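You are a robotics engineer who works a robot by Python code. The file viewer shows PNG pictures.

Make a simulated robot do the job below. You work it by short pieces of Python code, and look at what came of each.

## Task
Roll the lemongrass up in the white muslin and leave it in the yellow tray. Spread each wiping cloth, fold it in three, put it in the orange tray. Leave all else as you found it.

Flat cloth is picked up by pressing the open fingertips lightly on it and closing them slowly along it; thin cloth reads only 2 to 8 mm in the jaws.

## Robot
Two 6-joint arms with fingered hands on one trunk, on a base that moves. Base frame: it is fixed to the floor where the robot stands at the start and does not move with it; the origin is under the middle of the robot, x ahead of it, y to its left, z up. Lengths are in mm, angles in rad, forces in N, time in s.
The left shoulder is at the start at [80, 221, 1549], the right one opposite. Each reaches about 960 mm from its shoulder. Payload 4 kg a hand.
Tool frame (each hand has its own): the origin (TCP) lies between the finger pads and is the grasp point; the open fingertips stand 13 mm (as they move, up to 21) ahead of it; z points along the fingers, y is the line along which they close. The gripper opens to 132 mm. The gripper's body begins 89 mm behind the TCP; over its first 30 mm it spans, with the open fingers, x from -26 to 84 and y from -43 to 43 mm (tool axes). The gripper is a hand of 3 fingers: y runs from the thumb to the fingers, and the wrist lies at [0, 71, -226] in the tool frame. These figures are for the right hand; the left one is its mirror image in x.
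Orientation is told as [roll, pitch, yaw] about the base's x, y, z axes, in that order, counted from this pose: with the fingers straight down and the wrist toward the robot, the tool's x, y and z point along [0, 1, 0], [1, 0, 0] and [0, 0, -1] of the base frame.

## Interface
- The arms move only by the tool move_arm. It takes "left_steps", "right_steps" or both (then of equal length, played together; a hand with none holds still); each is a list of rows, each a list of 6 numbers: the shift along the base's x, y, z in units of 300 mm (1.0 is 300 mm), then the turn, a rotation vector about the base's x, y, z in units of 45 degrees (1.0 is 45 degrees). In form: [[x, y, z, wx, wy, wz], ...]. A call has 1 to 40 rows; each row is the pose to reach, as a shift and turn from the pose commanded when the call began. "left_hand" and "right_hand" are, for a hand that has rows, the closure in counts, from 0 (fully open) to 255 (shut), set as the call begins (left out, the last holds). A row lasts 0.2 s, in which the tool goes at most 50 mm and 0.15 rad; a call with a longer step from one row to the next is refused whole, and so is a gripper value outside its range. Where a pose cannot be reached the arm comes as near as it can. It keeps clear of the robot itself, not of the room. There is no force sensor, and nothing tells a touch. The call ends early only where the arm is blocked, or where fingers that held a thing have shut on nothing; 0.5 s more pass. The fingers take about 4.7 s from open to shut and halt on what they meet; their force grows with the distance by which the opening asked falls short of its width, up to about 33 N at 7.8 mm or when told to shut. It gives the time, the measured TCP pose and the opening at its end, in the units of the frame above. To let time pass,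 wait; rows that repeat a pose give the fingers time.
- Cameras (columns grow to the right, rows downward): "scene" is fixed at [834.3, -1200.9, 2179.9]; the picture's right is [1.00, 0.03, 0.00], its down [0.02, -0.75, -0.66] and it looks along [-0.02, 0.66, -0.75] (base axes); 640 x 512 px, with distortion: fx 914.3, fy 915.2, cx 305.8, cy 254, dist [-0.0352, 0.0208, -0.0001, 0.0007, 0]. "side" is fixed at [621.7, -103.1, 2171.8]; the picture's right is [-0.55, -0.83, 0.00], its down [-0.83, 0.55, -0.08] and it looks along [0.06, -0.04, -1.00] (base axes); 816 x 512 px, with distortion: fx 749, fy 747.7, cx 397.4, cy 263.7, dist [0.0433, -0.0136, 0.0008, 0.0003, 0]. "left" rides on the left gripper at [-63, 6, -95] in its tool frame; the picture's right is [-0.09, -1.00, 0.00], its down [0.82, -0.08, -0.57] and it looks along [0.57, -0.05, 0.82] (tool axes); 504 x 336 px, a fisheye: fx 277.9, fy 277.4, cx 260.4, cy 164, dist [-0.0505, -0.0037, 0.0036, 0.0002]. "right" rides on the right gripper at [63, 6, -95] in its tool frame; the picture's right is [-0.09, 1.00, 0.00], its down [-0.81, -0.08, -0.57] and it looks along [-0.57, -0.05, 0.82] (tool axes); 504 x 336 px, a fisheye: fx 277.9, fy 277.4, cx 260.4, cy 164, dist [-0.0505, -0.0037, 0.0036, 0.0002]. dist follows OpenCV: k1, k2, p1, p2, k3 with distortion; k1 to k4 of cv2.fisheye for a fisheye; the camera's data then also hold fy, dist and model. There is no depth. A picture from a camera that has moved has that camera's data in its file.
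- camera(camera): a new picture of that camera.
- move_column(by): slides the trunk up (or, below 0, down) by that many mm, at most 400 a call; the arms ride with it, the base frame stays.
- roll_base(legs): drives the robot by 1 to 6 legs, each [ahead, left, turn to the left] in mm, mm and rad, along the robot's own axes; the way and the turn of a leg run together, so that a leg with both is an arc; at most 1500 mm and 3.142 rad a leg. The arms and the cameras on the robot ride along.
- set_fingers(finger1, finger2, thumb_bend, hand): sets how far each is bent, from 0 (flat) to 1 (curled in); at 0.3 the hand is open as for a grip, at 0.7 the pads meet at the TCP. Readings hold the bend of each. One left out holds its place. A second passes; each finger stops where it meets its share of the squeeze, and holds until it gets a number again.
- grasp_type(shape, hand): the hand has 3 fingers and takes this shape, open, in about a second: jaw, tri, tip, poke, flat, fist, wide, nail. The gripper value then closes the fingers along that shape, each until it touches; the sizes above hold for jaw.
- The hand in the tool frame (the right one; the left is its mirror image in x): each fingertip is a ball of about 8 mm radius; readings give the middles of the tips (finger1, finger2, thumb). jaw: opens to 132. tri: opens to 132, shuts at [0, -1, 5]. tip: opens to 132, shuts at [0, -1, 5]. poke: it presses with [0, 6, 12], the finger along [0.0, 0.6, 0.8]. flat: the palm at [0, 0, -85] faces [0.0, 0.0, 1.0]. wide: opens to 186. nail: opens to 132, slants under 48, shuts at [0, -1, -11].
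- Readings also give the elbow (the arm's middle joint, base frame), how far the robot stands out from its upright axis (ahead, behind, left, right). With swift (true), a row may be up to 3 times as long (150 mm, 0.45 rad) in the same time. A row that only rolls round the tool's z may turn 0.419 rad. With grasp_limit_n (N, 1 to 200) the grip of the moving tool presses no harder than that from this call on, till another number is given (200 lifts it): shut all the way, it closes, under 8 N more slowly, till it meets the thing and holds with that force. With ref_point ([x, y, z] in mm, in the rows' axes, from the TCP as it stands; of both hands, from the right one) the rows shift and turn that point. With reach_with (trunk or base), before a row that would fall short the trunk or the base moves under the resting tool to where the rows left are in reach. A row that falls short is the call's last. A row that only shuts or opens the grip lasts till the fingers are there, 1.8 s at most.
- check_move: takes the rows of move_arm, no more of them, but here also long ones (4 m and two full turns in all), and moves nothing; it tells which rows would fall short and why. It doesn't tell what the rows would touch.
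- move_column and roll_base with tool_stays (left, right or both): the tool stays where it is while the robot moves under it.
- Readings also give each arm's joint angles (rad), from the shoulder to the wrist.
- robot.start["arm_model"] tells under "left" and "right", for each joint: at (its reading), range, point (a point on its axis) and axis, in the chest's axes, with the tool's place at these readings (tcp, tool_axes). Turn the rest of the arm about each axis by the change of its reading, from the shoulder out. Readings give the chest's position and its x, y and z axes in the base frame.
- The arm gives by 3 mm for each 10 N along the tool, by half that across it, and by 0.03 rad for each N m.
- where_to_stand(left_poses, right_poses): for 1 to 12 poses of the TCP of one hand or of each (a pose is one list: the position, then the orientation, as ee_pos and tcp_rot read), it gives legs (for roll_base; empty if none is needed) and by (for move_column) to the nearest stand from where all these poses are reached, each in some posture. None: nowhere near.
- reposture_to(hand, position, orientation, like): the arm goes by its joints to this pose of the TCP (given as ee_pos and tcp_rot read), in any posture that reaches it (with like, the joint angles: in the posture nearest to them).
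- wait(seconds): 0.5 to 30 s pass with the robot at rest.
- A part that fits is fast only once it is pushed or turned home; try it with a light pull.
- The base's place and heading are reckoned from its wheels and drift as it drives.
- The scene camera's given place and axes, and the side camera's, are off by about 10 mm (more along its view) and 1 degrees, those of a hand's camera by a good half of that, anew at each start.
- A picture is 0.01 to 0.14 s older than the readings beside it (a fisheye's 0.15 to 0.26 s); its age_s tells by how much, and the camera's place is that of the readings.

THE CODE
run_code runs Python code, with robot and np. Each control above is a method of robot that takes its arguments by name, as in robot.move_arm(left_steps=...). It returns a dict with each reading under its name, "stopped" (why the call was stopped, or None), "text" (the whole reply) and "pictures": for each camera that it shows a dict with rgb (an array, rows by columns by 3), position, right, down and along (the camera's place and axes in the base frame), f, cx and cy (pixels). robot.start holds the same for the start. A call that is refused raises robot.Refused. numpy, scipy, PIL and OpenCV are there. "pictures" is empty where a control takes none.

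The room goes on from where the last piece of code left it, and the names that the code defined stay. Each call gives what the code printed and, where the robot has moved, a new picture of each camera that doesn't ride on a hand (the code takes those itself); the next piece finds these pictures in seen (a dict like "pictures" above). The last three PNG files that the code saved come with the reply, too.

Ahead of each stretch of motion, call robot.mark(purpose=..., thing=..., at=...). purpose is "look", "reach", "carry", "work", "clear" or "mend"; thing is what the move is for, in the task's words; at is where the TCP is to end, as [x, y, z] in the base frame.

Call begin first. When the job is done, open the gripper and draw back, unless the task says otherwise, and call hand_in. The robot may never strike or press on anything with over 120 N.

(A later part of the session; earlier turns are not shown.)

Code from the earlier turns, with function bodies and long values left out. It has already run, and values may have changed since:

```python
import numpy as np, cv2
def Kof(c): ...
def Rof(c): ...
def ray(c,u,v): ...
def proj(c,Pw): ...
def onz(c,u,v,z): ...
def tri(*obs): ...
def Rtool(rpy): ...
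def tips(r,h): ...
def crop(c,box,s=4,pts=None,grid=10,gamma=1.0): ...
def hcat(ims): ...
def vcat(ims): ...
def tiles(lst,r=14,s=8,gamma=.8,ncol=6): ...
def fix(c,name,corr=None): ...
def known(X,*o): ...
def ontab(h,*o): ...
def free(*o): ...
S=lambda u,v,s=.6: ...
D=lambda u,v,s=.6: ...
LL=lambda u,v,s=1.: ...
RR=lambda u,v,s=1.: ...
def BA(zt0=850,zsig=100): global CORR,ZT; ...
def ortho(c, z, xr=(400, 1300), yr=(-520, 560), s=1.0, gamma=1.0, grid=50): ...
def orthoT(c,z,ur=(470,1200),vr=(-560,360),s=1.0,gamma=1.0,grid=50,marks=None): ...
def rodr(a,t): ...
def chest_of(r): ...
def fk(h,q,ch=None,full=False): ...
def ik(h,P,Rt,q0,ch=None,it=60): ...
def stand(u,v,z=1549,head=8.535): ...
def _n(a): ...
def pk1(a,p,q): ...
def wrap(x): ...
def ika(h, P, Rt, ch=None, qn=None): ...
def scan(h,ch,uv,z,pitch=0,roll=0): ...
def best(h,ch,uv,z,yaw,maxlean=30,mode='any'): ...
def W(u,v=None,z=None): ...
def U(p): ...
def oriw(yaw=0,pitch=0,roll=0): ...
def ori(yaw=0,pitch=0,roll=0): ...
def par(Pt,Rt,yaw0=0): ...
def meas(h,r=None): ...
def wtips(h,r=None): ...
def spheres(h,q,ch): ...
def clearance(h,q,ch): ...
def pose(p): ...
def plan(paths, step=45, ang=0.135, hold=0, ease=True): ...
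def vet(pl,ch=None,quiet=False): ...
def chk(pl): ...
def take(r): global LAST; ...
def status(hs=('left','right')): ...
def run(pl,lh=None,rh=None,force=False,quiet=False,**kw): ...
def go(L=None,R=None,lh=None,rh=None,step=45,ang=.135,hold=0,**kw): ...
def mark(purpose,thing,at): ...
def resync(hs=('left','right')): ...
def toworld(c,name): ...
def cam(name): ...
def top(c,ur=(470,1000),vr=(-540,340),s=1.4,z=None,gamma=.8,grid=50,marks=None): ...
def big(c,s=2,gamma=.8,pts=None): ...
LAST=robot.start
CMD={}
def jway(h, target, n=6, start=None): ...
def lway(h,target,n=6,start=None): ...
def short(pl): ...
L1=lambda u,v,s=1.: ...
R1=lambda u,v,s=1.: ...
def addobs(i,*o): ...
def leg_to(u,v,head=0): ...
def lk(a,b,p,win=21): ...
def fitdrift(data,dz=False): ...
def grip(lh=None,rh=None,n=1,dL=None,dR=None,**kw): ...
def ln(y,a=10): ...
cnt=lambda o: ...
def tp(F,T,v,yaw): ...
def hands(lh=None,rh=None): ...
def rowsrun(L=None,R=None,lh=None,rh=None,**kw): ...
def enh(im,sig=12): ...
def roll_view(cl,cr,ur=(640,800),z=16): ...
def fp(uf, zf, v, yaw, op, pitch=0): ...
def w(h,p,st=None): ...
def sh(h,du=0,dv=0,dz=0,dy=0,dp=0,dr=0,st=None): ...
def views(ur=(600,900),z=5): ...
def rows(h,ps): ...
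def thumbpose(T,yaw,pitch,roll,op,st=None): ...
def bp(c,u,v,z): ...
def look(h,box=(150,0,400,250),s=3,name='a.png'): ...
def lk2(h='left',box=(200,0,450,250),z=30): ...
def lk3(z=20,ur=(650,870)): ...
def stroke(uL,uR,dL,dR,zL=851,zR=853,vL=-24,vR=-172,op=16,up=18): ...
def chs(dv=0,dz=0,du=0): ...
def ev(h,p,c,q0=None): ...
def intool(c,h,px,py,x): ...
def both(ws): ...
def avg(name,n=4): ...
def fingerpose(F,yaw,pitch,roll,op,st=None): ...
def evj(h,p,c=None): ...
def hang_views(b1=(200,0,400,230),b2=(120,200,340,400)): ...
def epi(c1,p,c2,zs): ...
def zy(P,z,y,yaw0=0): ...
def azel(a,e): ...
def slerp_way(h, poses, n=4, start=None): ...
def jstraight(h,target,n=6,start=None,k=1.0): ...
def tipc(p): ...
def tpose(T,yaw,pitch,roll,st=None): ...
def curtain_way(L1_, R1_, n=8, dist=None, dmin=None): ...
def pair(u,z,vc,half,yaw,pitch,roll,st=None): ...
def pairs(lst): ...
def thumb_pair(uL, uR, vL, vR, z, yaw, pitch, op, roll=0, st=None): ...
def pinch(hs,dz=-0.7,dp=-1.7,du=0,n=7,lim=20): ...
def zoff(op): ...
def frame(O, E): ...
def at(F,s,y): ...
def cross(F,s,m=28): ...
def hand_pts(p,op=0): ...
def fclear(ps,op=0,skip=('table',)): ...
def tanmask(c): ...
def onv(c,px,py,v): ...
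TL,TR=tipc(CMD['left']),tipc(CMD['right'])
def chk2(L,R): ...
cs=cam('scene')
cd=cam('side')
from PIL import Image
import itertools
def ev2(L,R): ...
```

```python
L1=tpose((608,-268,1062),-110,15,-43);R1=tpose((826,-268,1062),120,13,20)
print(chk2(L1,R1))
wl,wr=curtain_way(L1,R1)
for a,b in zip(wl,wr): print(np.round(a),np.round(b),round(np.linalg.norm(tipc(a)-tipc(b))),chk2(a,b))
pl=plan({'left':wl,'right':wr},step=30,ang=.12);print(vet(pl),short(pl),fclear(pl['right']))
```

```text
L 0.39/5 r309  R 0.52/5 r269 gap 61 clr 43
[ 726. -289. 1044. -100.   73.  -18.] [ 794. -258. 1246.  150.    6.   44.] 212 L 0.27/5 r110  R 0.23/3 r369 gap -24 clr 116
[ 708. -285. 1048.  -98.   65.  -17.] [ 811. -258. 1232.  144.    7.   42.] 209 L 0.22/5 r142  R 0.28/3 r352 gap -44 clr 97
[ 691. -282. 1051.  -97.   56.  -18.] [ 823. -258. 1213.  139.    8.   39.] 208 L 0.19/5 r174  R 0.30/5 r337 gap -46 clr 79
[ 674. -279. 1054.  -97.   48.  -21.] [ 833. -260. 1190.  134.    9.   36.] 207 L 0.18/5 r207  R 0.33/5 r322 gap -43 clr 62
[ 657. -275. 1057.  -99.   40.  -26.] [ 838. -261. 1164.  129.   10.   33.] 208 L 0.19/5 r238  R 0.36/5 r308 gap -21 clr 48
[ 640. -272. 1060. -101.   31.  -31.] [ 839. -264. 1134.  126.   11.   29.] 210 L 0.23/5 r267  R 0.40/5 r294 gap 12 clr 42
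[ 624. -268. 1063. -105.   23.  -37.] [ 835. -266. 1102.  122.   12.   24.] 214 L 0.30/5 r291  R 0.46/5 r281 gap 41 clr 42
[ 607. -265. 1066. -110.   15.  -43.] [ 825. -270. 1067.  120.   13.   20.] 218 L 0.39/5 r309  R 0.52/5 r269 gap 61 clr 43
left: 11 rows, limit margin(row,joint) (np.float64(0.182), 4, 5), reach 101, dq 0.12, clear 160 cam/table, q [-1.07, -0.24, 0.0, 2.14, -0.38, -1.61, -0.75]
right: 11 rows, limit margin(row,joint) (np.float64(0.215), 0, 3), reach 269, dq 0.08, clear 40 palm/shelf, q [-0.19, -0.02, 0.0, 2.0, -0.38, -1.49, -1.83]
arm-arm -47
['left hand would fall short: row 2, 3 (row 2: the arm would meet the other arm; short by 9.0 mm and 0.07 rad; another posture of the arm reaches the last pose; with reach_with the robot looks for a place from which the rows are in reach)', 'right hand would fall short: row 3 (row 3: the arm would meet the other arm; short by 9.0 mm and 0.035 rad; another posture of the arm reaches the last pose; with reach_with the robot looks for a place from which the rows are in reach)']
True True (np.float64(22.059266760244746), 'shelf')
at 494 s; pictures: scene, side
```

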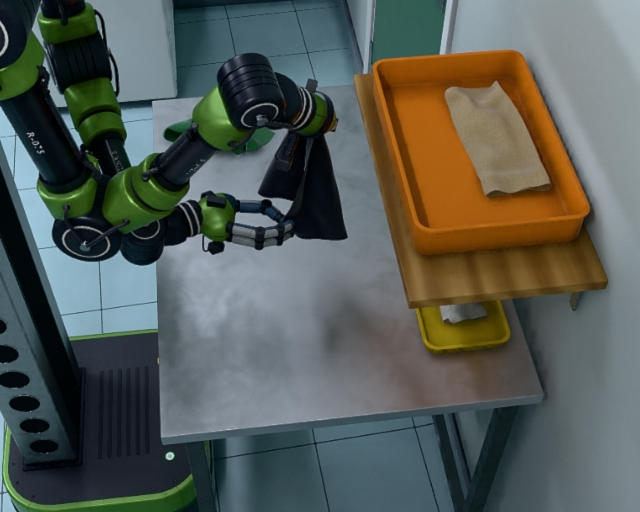

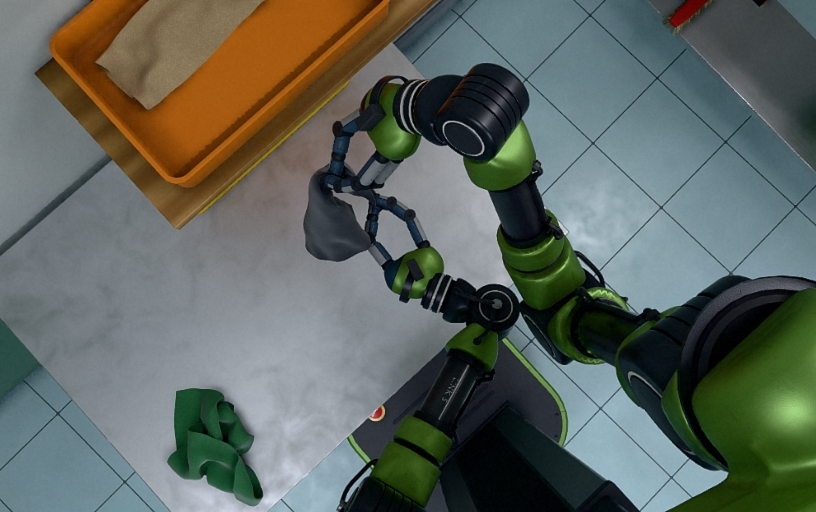

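```python
TL0,TR0=tipc(CMD['left']),tipc(CMD['right'])
best=None
for orL in [[(-104,72,-35),(-104,62,-46),(-105,53,-50),(-106,44,-50),(-107,36,-48),(-108,28,-46),(-109,21,-44),(-110,15,-43)]]:
    wl2=[tpose(tipc(a),*o) for a,o in zip(wl,orL)]
    for a,b in zip(wl2,wr): print(np.round(a),np.round(b),round(np.linalg.norm(tipc(a)-tipc(b))),chk2(a,b))
pl=plan({'left':wl2,'right':wr},step=30,ang=.12);print(vet(pl),short(pl),fclear(pl['right']))
```

```text
[ 726. -288. 1044. -104.   72.  -35.] [ 794. -258. 1246.  150.    6.   44.] 212 L 0.53/5 r136  R 0.23/3 r369 gap 18 clr 116
[ 709. -284. 1047. -104.   62.  -46.] [ 811. -258. 1232.  144.    7.   42.] 209 L 0.66/0 r183  R 0.28/3 r352 gap 48 clr 97
[ 692. -280. 1050. -105.   53.  -50.] [ 823. -258. 1213.  139.    8.   39.] 208 L 0.69/0 r216  R 0.30/5 r337 gap 62 clr 79
[ 675. -277. 1053. -106.   44.  -50.] [ 833. -260. 1190.  134.    9.   36.] 207 L 0.65/3 r245  R 0.33/5 r322 gap 60 clr 62
[ 658. -274. 1056. -107.   36.  -48.] [ 838. -261. 1164.  129.   10.   33.] 208 L 0.57/3 r268  R 0.36/5 r308 gap 57 clr 48
[ 641. -271. 1060. -108.   28.  -46.] [ 839. -264. 1134.  126.   11.   29.] 210 L 0.50/3 r286  R 0.40/5 r294 gap 61 clr 42
[ 624. -268. 1063. -109.   21.  -44.] [ 835. -266. 1102.  122.   12.   24.] 214 L 0.46/3 r299  R 0.46/5 r281 gap 64 clr 42
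[ 607. -265. 1066. -110.   15.  -43.] [ 825. -270. 1067.  120.   13.   20.] 218 L 0.39/5 r309  R 0.52/5 r269 gap 61 clr 43
left: 12 rows, limit margin(row,joint) (np.float64(0.392), 11, 5), reach 105, dq 0.15, clear 151 cam/table, q [-1.07, -0.24, 0.0, 2.14, -0.38, -1.61, -0.75]
right: 12 rows, limit margin(row,joint) (np.float64(0.2), 0, 3), reach 269, dq 0.09, clear 41 palm/shelf, q [-0.19, -0.02, 0.0, 2.0, -0.38, -1.49, -1.83]
arm-arm 10
True False (np.float64(23.28643694685502), 'shelf')
at 496 s; pictures: scene, side
```

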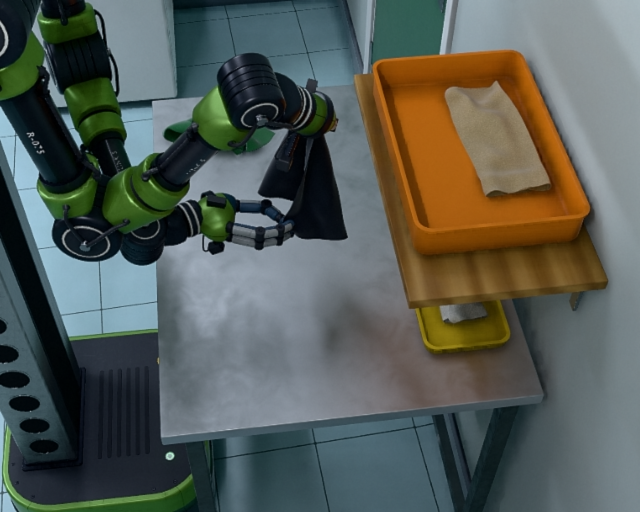

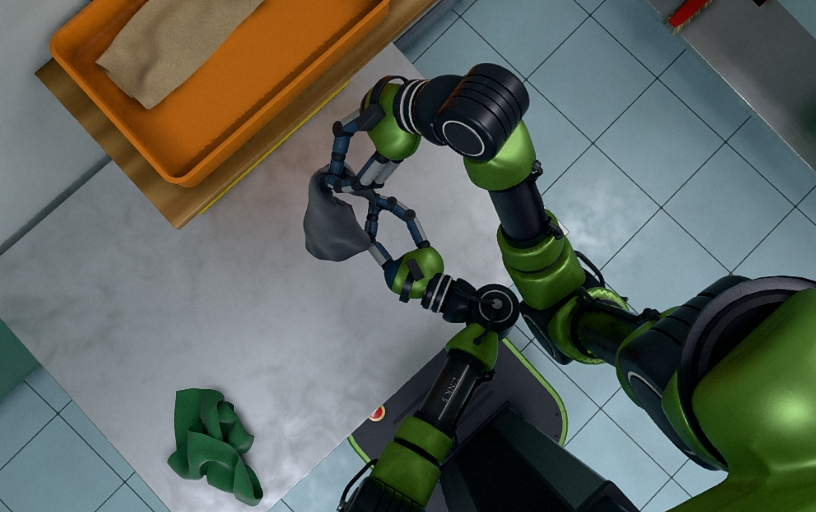

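```python
mark('work','navy wiping cloth (spread)',R1)
run(pl)
cs=cam('scene');cd=cam('side');cl=cam('left');cr=cam('right')
crop(cs,(150,100,420,370),4,gamma=.6).save('a.png')
crop(cd,(220,100,560,380),4,gamma=.6).save('b.png')
hcat([big(cl,1,.6),big(cr,1,.6)]).save('c.png')
```

```text
left: 12 rows, limit margin(row,joint) (np.float64(0.392), 11, 5), reach 105, dq 0.15, clear 151 cam/table, q [-1.07, -0.24, 0.0, 2.14, -0.38, -1.61, -0.75]
right: 12 rows, limit margin(row,joint) (np.float64(0.2), 0, 3), reach 269, dq 0.09, clear 41 palm/shelf, q [-0.19, -0.02, 0.0, 2.0, -0.38, -1.49, -1.83]
arm-arm 10
t 499.3 chest [ 311.6 -135.  1559.6]
 left at [ 608.6 -264.1 1066.6 -109.8   15.1  -42.9] err [1.8 0.5 1.1 0.2 0.1 0.1] open 0.0 bend [0.72, 0.72, 0.7] tipz [227.7 239.  230.2]
 right at [ 824.3 -270.6 1063.9  119.8   12.5   19.9] err [-0.6 -0.9 -2.7 -0.2 -0.5 -0.1] open 0.0 bend [0.72, 0.72, 0.71] tipz [225.8 235.  229.8]
at 500 s; pictures: scene, side, a.png, b.png, c.png
```

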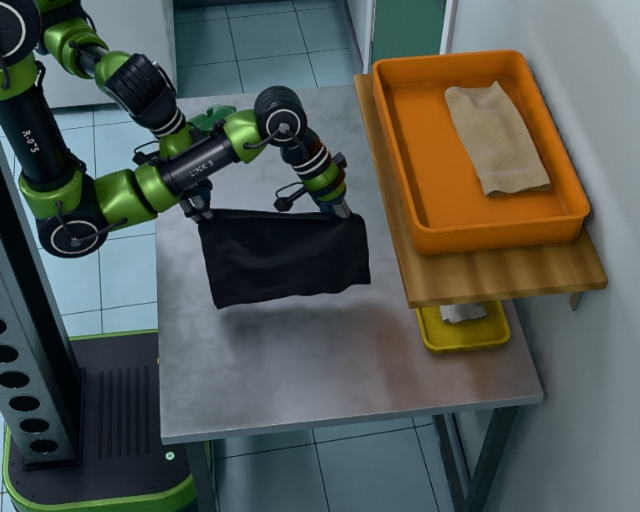

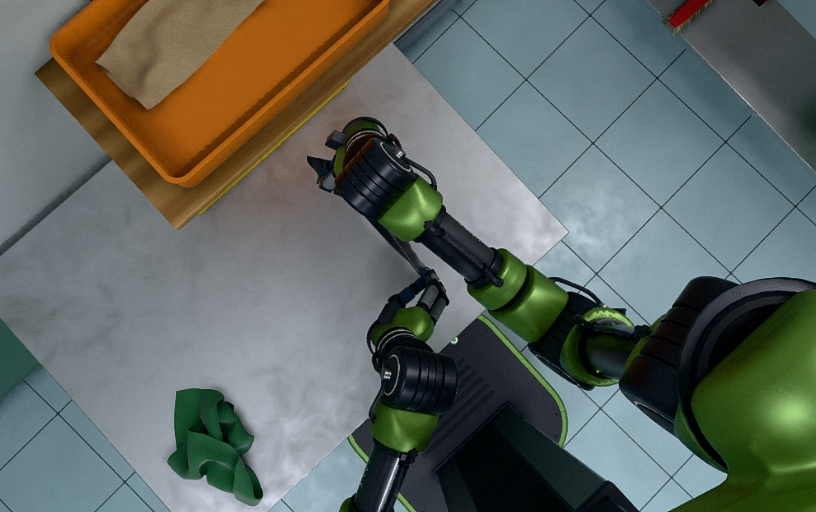

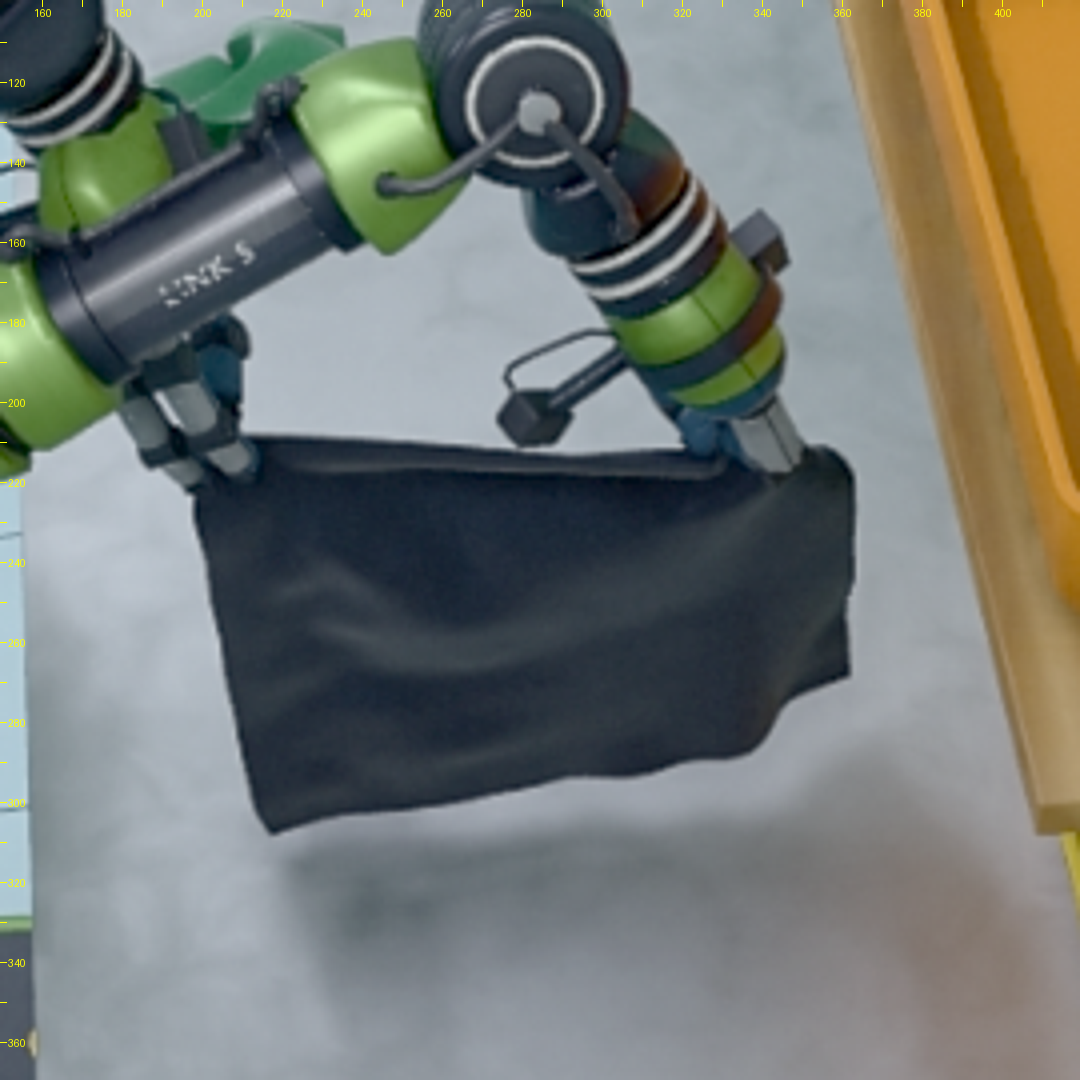

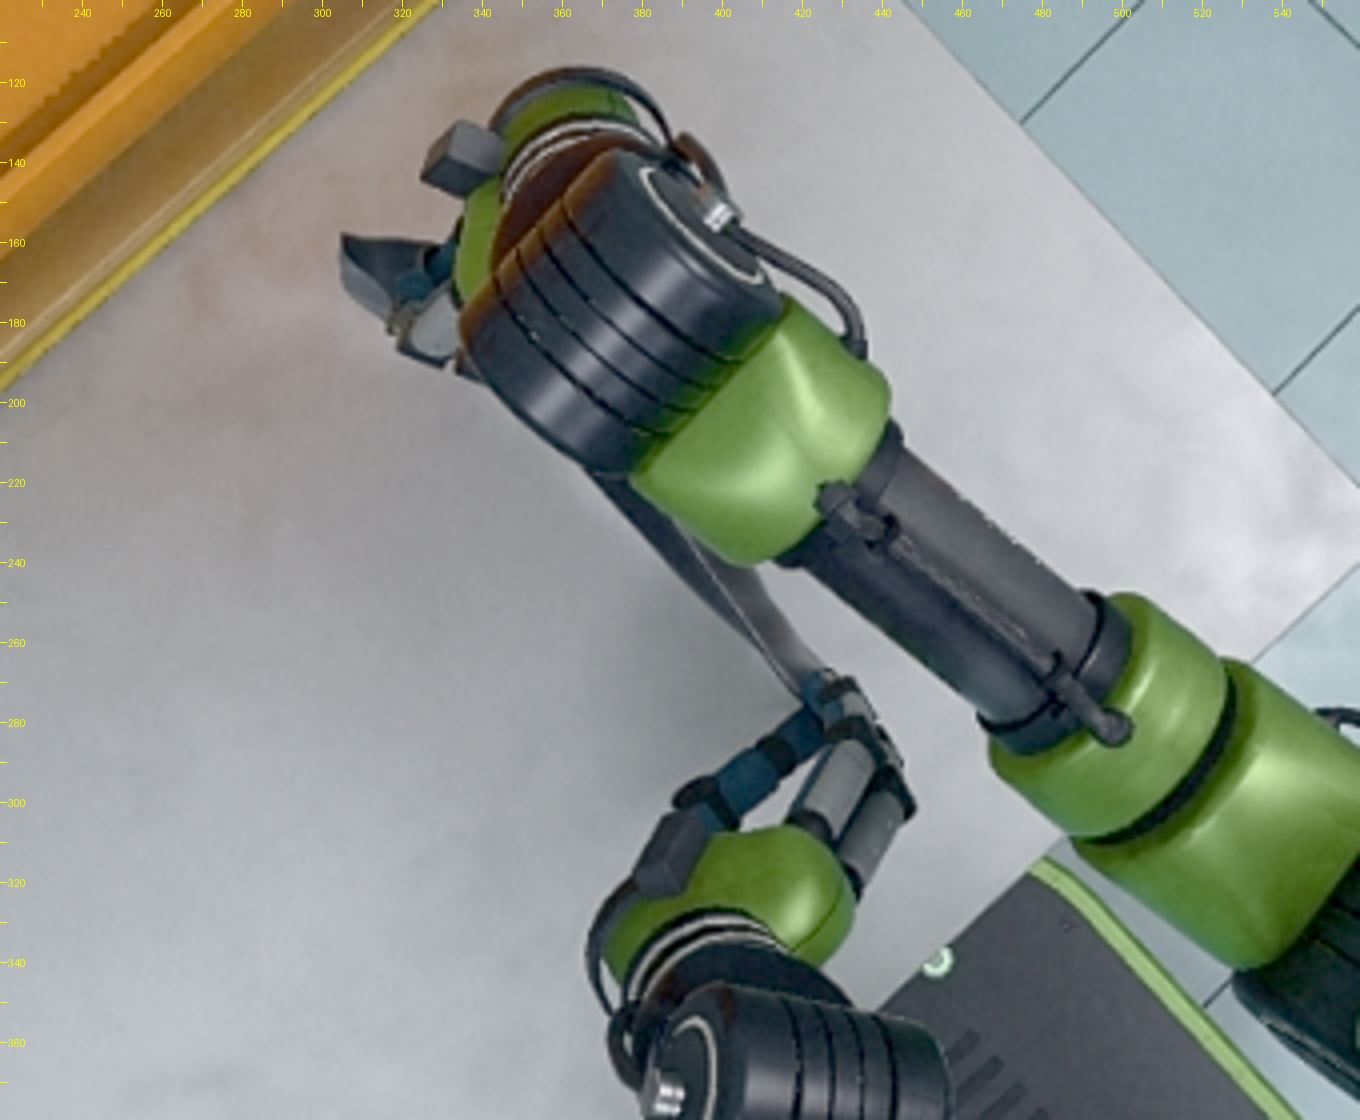

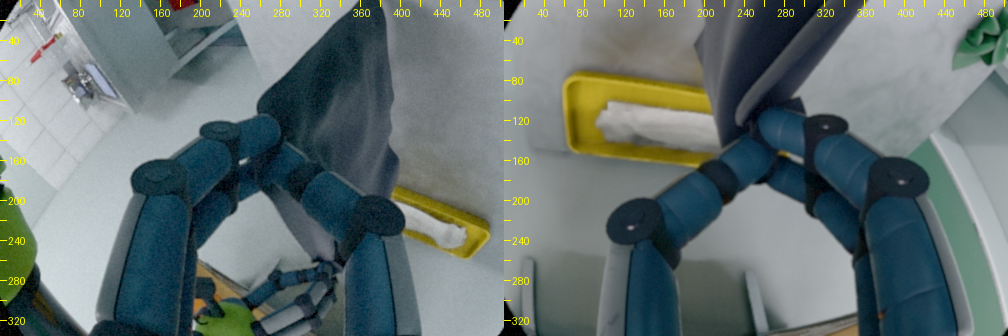

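```python
for p in [(217,308),(292,293),(337,288),(362,268)]: print(p,np.round(onv(cs,*p,-268)))
def lp(v,z,oL,oR,st=None,dzr=0): return tpose((608,v,z),*oL,st),tpose((826,v,z+dzr),*oR,st)
seq=[lp(-262,1035,(-109,14,-41),(119,12,17)),lp(-225,990,(-107,13,-38),(117,11,12)),lp(-160,930,(-104,11,-34),(114,9,6)),lp(-95,872,(-101,9,-30),(111,7,0),24,-2),lp(-55,845,(-100,8,-28),(110,6,-4),18,-8)]
for a,b in seq: print(chk2(a,b))
pl=plan({'left':[s[0] for s in seq],'right':[s[1] for s in seq]},step=28);print(vet(pl),short(pl),fclear(pl['right']))
print(np.round(hand_pts(seq[-1][0][:6],0)[:,2].min()-ZT),np.round(hand_pts(seq[-1][1][:6],0)[:,2].min()-ZT))
```

```text
(217, 308) [ 613. -268.  808.]
(292, 293) [ 754. -268.  831.]
(337, 288) [ 839. -268.  832.]
(362, 268) [ 883. -268.  884.]
L 0.41/5 r291  R 0.54/5 r247 gap 50 clr 41
L 0.48/5 r273  R 0.53/5 r201 gap 47 clr 45
L 0.60/5 r249  R 0.49/5 r123 gap 46 clr 65
L 0.72/5 r215  R 0.52/5 r34 gap 49 clr 57
L 0.72/1 r199  R 0.18/3 FAR r-22 gap 61 clr 83
left: 13 rows, limit margin(row,joint) (np.float64(0.412), 0, 5), reach 199, dq 0.06, clear 83 palm/table, q [-0.5, -0.43, 0.0, 1.73, -0.32, -1.21, -1.07]
right: 13 rows, limit margin(row,joint) (np.float64(0.176), 11, 3), reach -22, dq 0.43, clear 41 palm/shelf, q [-0.78, 0.73, 0.0, 0.21, -0.76, -1.36, -0.79]
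arm-arm 46
['right hand would fall short: row 13 (row 13: the arm is stretched; short by 18.0 mm and 0.017 rad; no clear posture reaches the last pose from here; it does with the base 0.0 mm ahead and 200.0 to the left and the trunk moved by -300.0; with reach_with the robot looks for a place from which the rows are in reach)']
False True (np.float64(66.5572119399122), 'shelf')
19.0 13.0
at 502 s; pictures: scene, side
```

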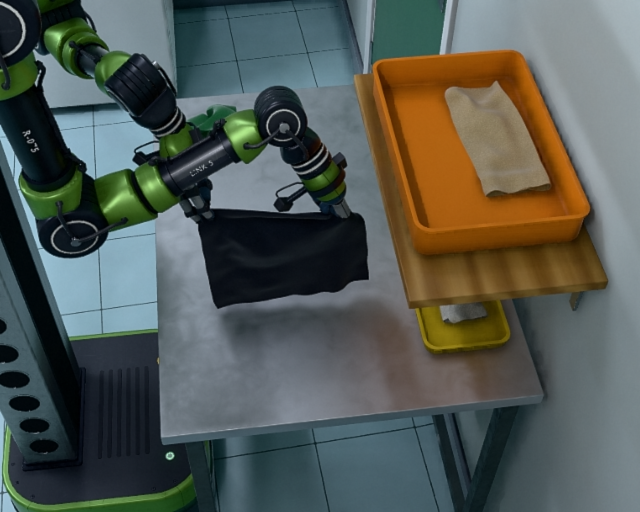

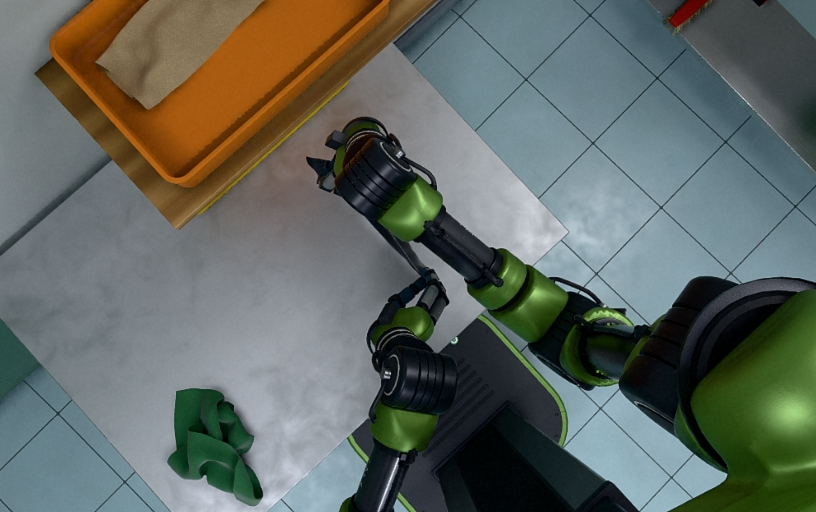

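```python
cl=avg('left',3);cr=avg('right',3);cs=avg('scene',2)
big(cl,3,.6).save('a.png');big(cr,3,.6).save('b.png');crop(cs,(180,180,400,340),6,gamma=.5).save('c.png')
```

```text
at 502 s; pictures: a.png, b.png, c.png
```

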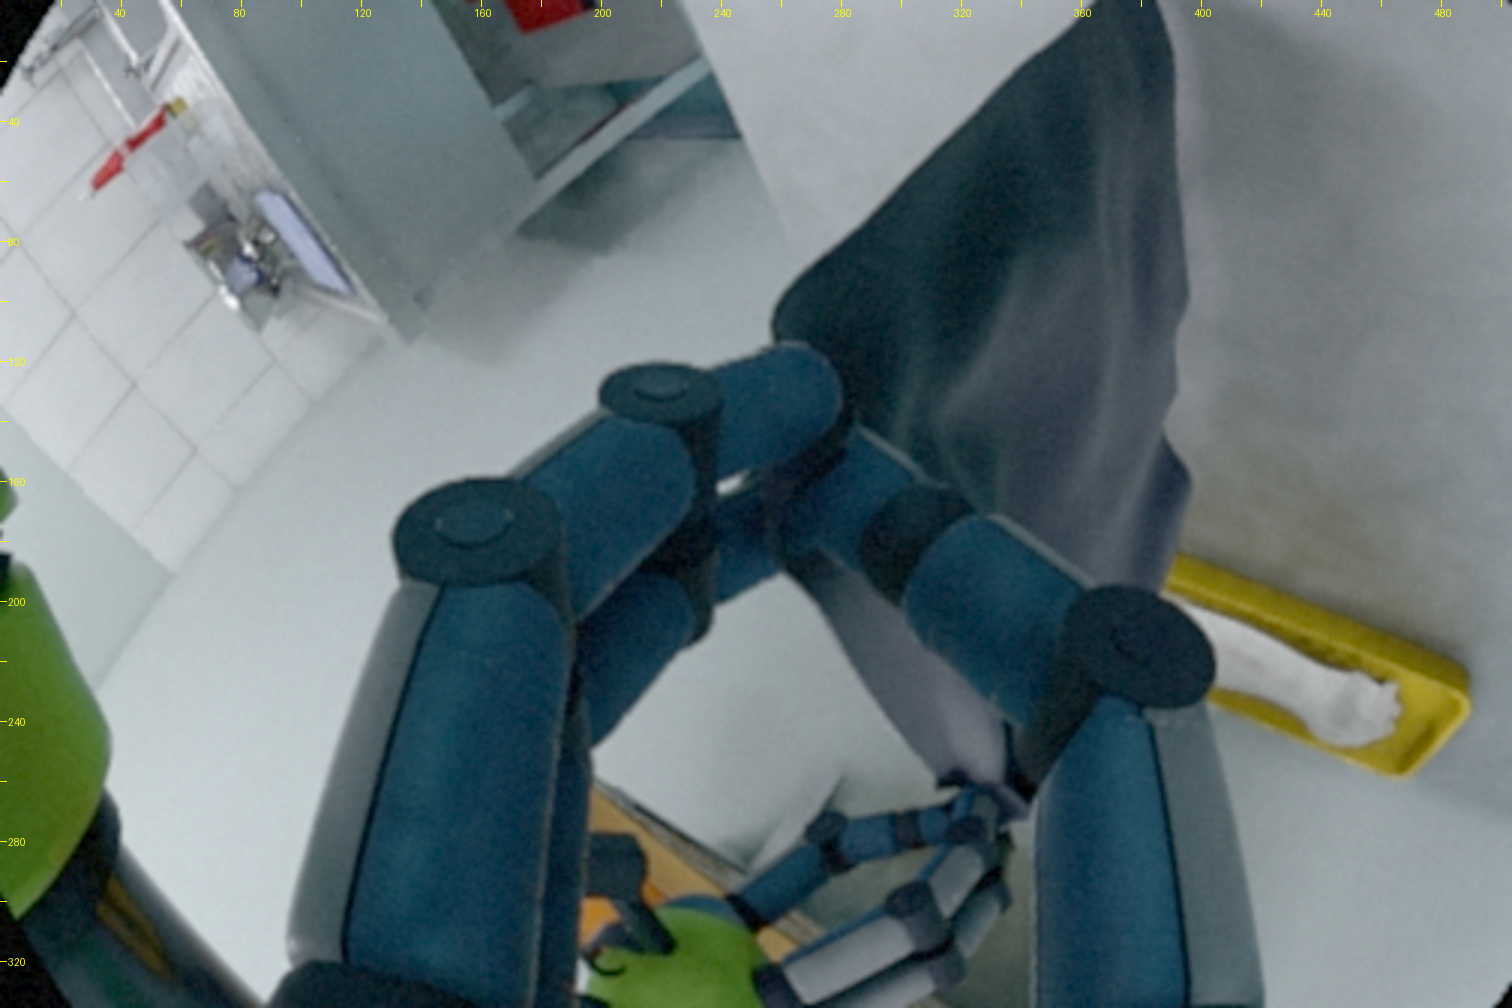

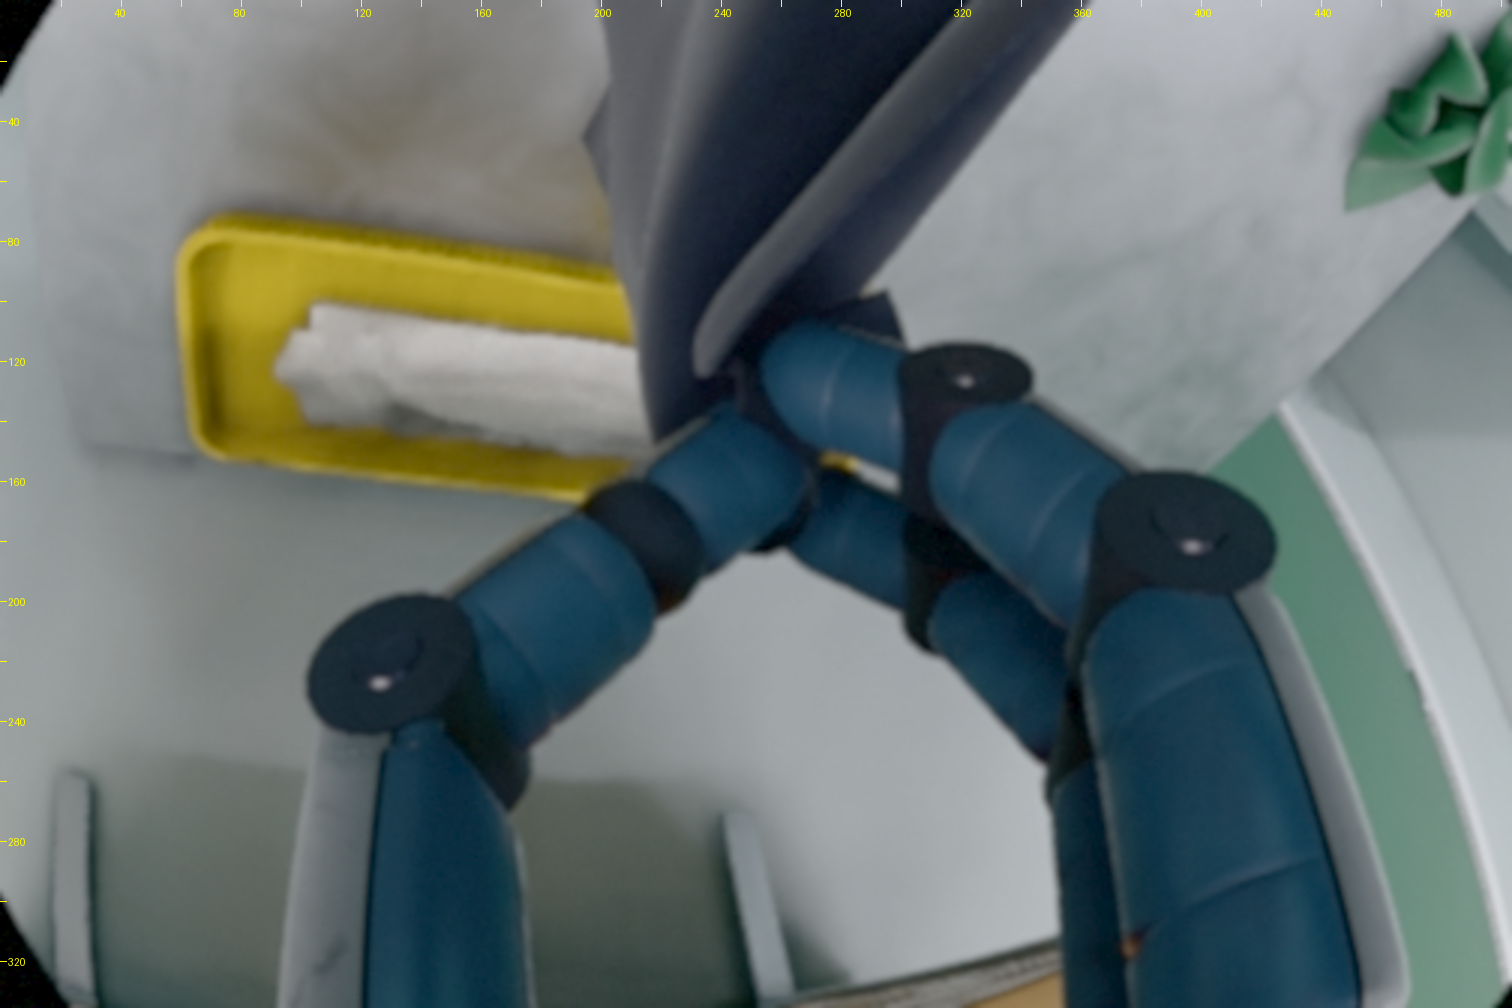

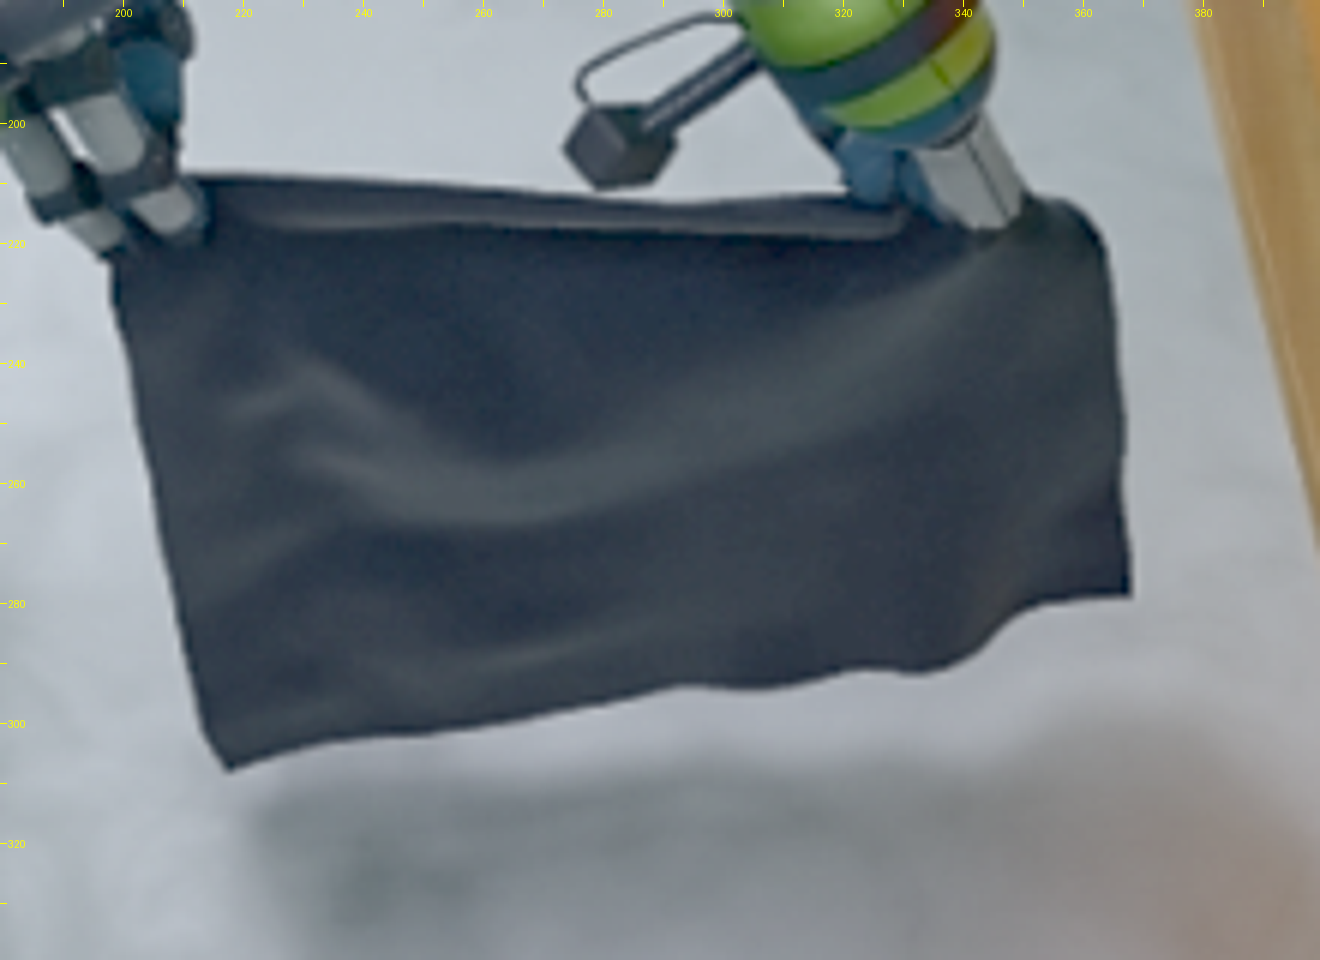

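```python
print(tri((cs,230,303),(cl,390,20)),tri((cs,368,279),(cl,396,160)))
def lp(v,z,oL,oR,st=None,dzr=0,du=-30): return tpose((608+du,v,z),*oL,st),tpose((826+du,v,z+dzr),*oR,st)
seq=[lp(-262,1060,(-110,15,-43),(120,13,19),None,0,-24),lp(-235,1022,(-108,14,-41),(118,13,16)),lp(-160,945,(-104,11,-35),(114,13,9)),lp(-90,876,(-101,9,-30),(111,13,3),24,-2),lp(-50,845,(-100,8,-28),(110,13,0),18,-6)]
for a,b in seq: print(chk2(a,b))
pl=plan({'left':[s[0] for s in seq],'right':[s[1] for s in seq]},step=28);print(vet(pl),short(pl),fclear(pl['right']))
print(np.round(hand_pts(seq[-1][0][:6],0)[:,2].min()-ZT),np.round(hand_pts(seq[-1][1][:6],0)[:,2].min()-ZT))
```

```text
(array([ 641.1, -279.1,  836.2]), [3.0, 3.0]) (array([ 892. , -269.5,  839.1]), [9.5, 9.5])
L 0.38/5 r318  R 0.50/5 r285 gap 67 clr 67
L 0.44/3 r305  R 0.52/5 r255 gap 66 clr 73
L 0.56/3 r272  R 0.49/5 r164 gap 55 clr 96
L 0.67/1 r230  R 0.50/5 r66 gap 40 clr 109
L 0.66/1 r209  R 0.55/3 r12 gap 40 clr 83
left: 14 rows, limit margin(row,joint) (np.float64(0.383), 0, 5), reach 209, dq 0.06, clear 83 palm/table, q [-0.55, -0.5, 0.0, 1.77, -0.32, -1.2, -1.01]
right: 14 rows, limit margin(row,joint) (np.float64(0.483), 7, 5), reach 12, dq 0.21, clear 68 palm/shelf, q [-0.84, 0.5, 0.0, 0.58, -0.77, -1.42, -0.75]
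arm-arm 38
True False (np.float64(73.49570238527409), 'shelf')
19.0 14.0
at 502 s; pictures: scene, side
```

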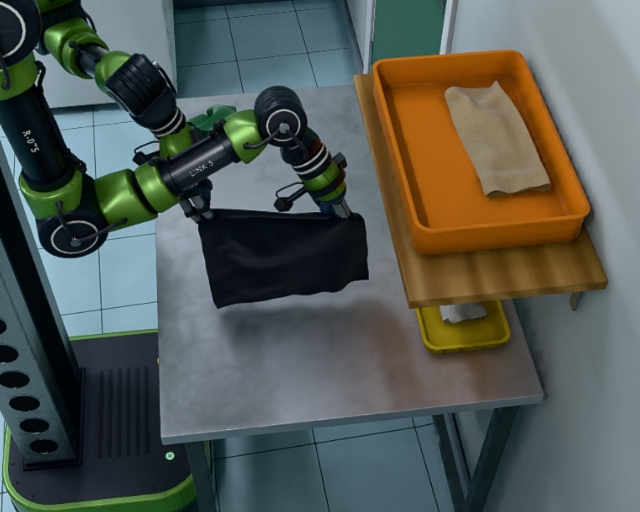

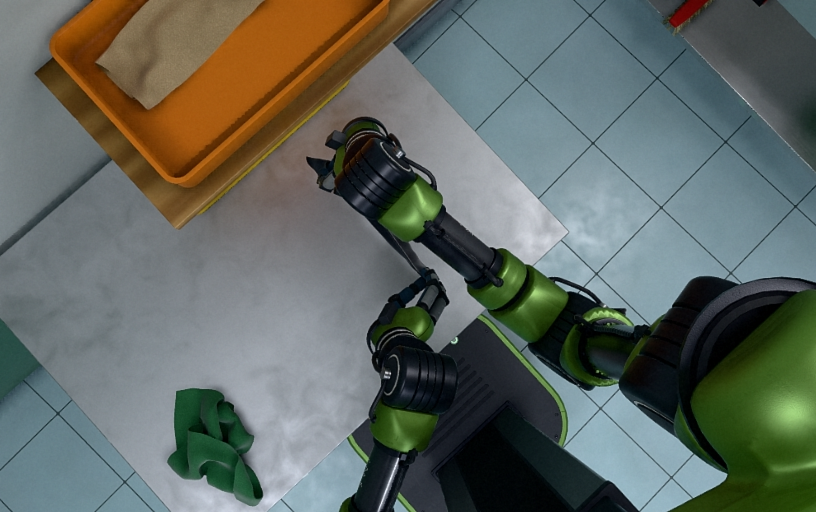

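```python
for dz in (-40,-70,-100):
    print(dz);vet(pl,chs(dz=dz))
print(LAST['chest position'])
```

```text
-40
left: 14 rows, limit margin(row,joint) (np.float64(0.266), 0, 5), reach 246, dq 0.06, clear 83 palm/table, q [-0.55, -0.53, 0.0, 1.92, -0.31, -1.3, -1.04]
right: 14 rows, limit margin(row,joint) (np.float64(0.388), 0, 5), reach 40, dq 0.14, clear 68 palm/shelf, q [-0.84, 0.4, 0.0, 0.88, -0.76, -1.56, -0.88]
arm-arm 35
-70
left: 14 rows, limit margin(row,joint) (np.float64(0.174), 0, 5), reach 274, dq 0.06, clear 83 palm/table, q [-0.55, -0.55, 0.0, 2.02, -0.31, -1.38, -1.07]
right: 14 rows, limit margin(row,joint) (np.float64(0.303), 0, 5), reach 60, dq 0.12, clear 68 palm/shelf, q [-0.84, 0.37, 0.0, 1.03, -0.76, -1.64, -0.96]
arm-arm 33
-100
left: 14 rows, limit margin(row,joint) (np.float64(0.08), 0, 5), reach 302, dq 0.06, clear 83 palm/table, q [-0.55, -0.57, 0.0, 2.11, -0.3, -1.46, -1.09]
right: 14 rows, limit margin(row,joint) (np.float64(0.216), 0, 5), reach 79, dq 0.11, clear 68 palm/shelf, q [-0.84, 0.34, 0.0, 1.16, -0.77, -1.71, -1.03]
arm-arm 28
[322.6, -84.0, 1559.6]
at 502 s; pictures: none, as the robot has not moved
```

```python
mark('work','navy wiping cloth (spread)',seq[-1][1])
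r=take(robot.move_column(by=-70,tool_stays='both'));print(r['stopped']);status()
print(np.round(meas('left')-CMD['left'],1),np.round(meas('right')-CMD['right'],1))
```

```text
None
 left at [ 608.6 -264.7 1065.9 -109.8   15.1  -42.9] err [ 1.7 -0.1  0.4  0.2  0.1  0.1] open 0.0 bend [0.72, 0.72, 0.7] tipz [227.  238.3 229.5]
 right at [ 824.3 -270.4 1064.3  119.6   12.6   19.8] err [-0.6 -0.7 -2.3 -0.4 -0.4 -0.2] open 0.0 bend [0.72, 0.72, 0.71] tipz [226.2 235.4 230.2]
[ 1.7 -0.1  0.4  0.2  0.1  0.1] [-0.6 -0.7 -2.3 -0.4 -0.4 -0.2]
at 503 s; pictures: scene, side
```

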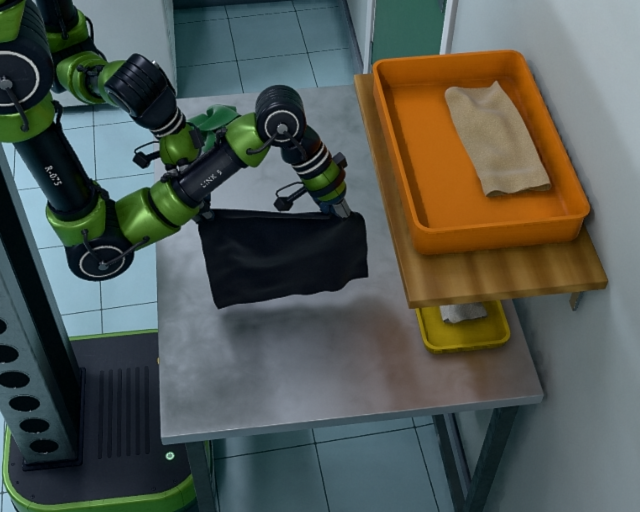

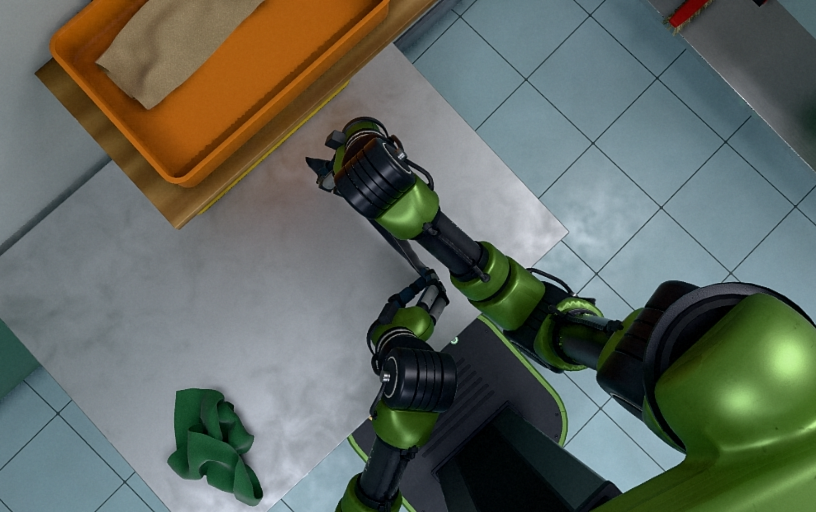

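```python
pl=plan({'left':[s[0] for s in seq],'right':[s[1] for s in seq]},step=28)
assert not short(pl)
run(pl)
cs=cam('scene');cd=cam('side');cl=cam('left');cr=cam('right')
hcat([top(cs,(500,900),(-350,50),2,gamma=.6),top(cd,(500,900),(-350,50),2,gamma=.6)]).save('a.png')
big(cl,2,.6).save('b.png');big(cr,2,.6).save('c.png')
```

```text
left: 14 rows, limit margin(row,joint) (np.float64(0.176), 0, 5), reach 274, dq 0.06, clear 83 palm/table, q [-0.55, -0.55, 0.0, 2.02, -0.31, -1.38, -1.07]
right: 14 rows, limit margin(row,joint) (np.float64(0.304), 0, 5), reach 60, dq 0.12, clear 68 palm/shelf, q [-0.84, 0.37, 0.0, 1.03, -0.76, -1.64, -0.96]
arm-arm 33
t 506.7 chest [ 311.2 -133.1 1490.3]
 left at [ 579.   -47.4  850.7 -100.3    8.1  -28. ] err [ 1.6  0.3  1.3 -0.3  0.1 -0. ] open 0.0 bend [0.72, 0.72, 0.7] tipz [13.6 18.9 14.5]
 right at [794.1 -50.5 841.8 109.9  12.8  -0.3] err [-0.8 -0.5 -2.1 -0.1 -0.2 -0.3] open 0.0 bend [0.72, 0.72, 0.71] tipz [4.5 9.9 9.7]
at 507 s; pictures: scene, side, a.png, b.png, c.png
```

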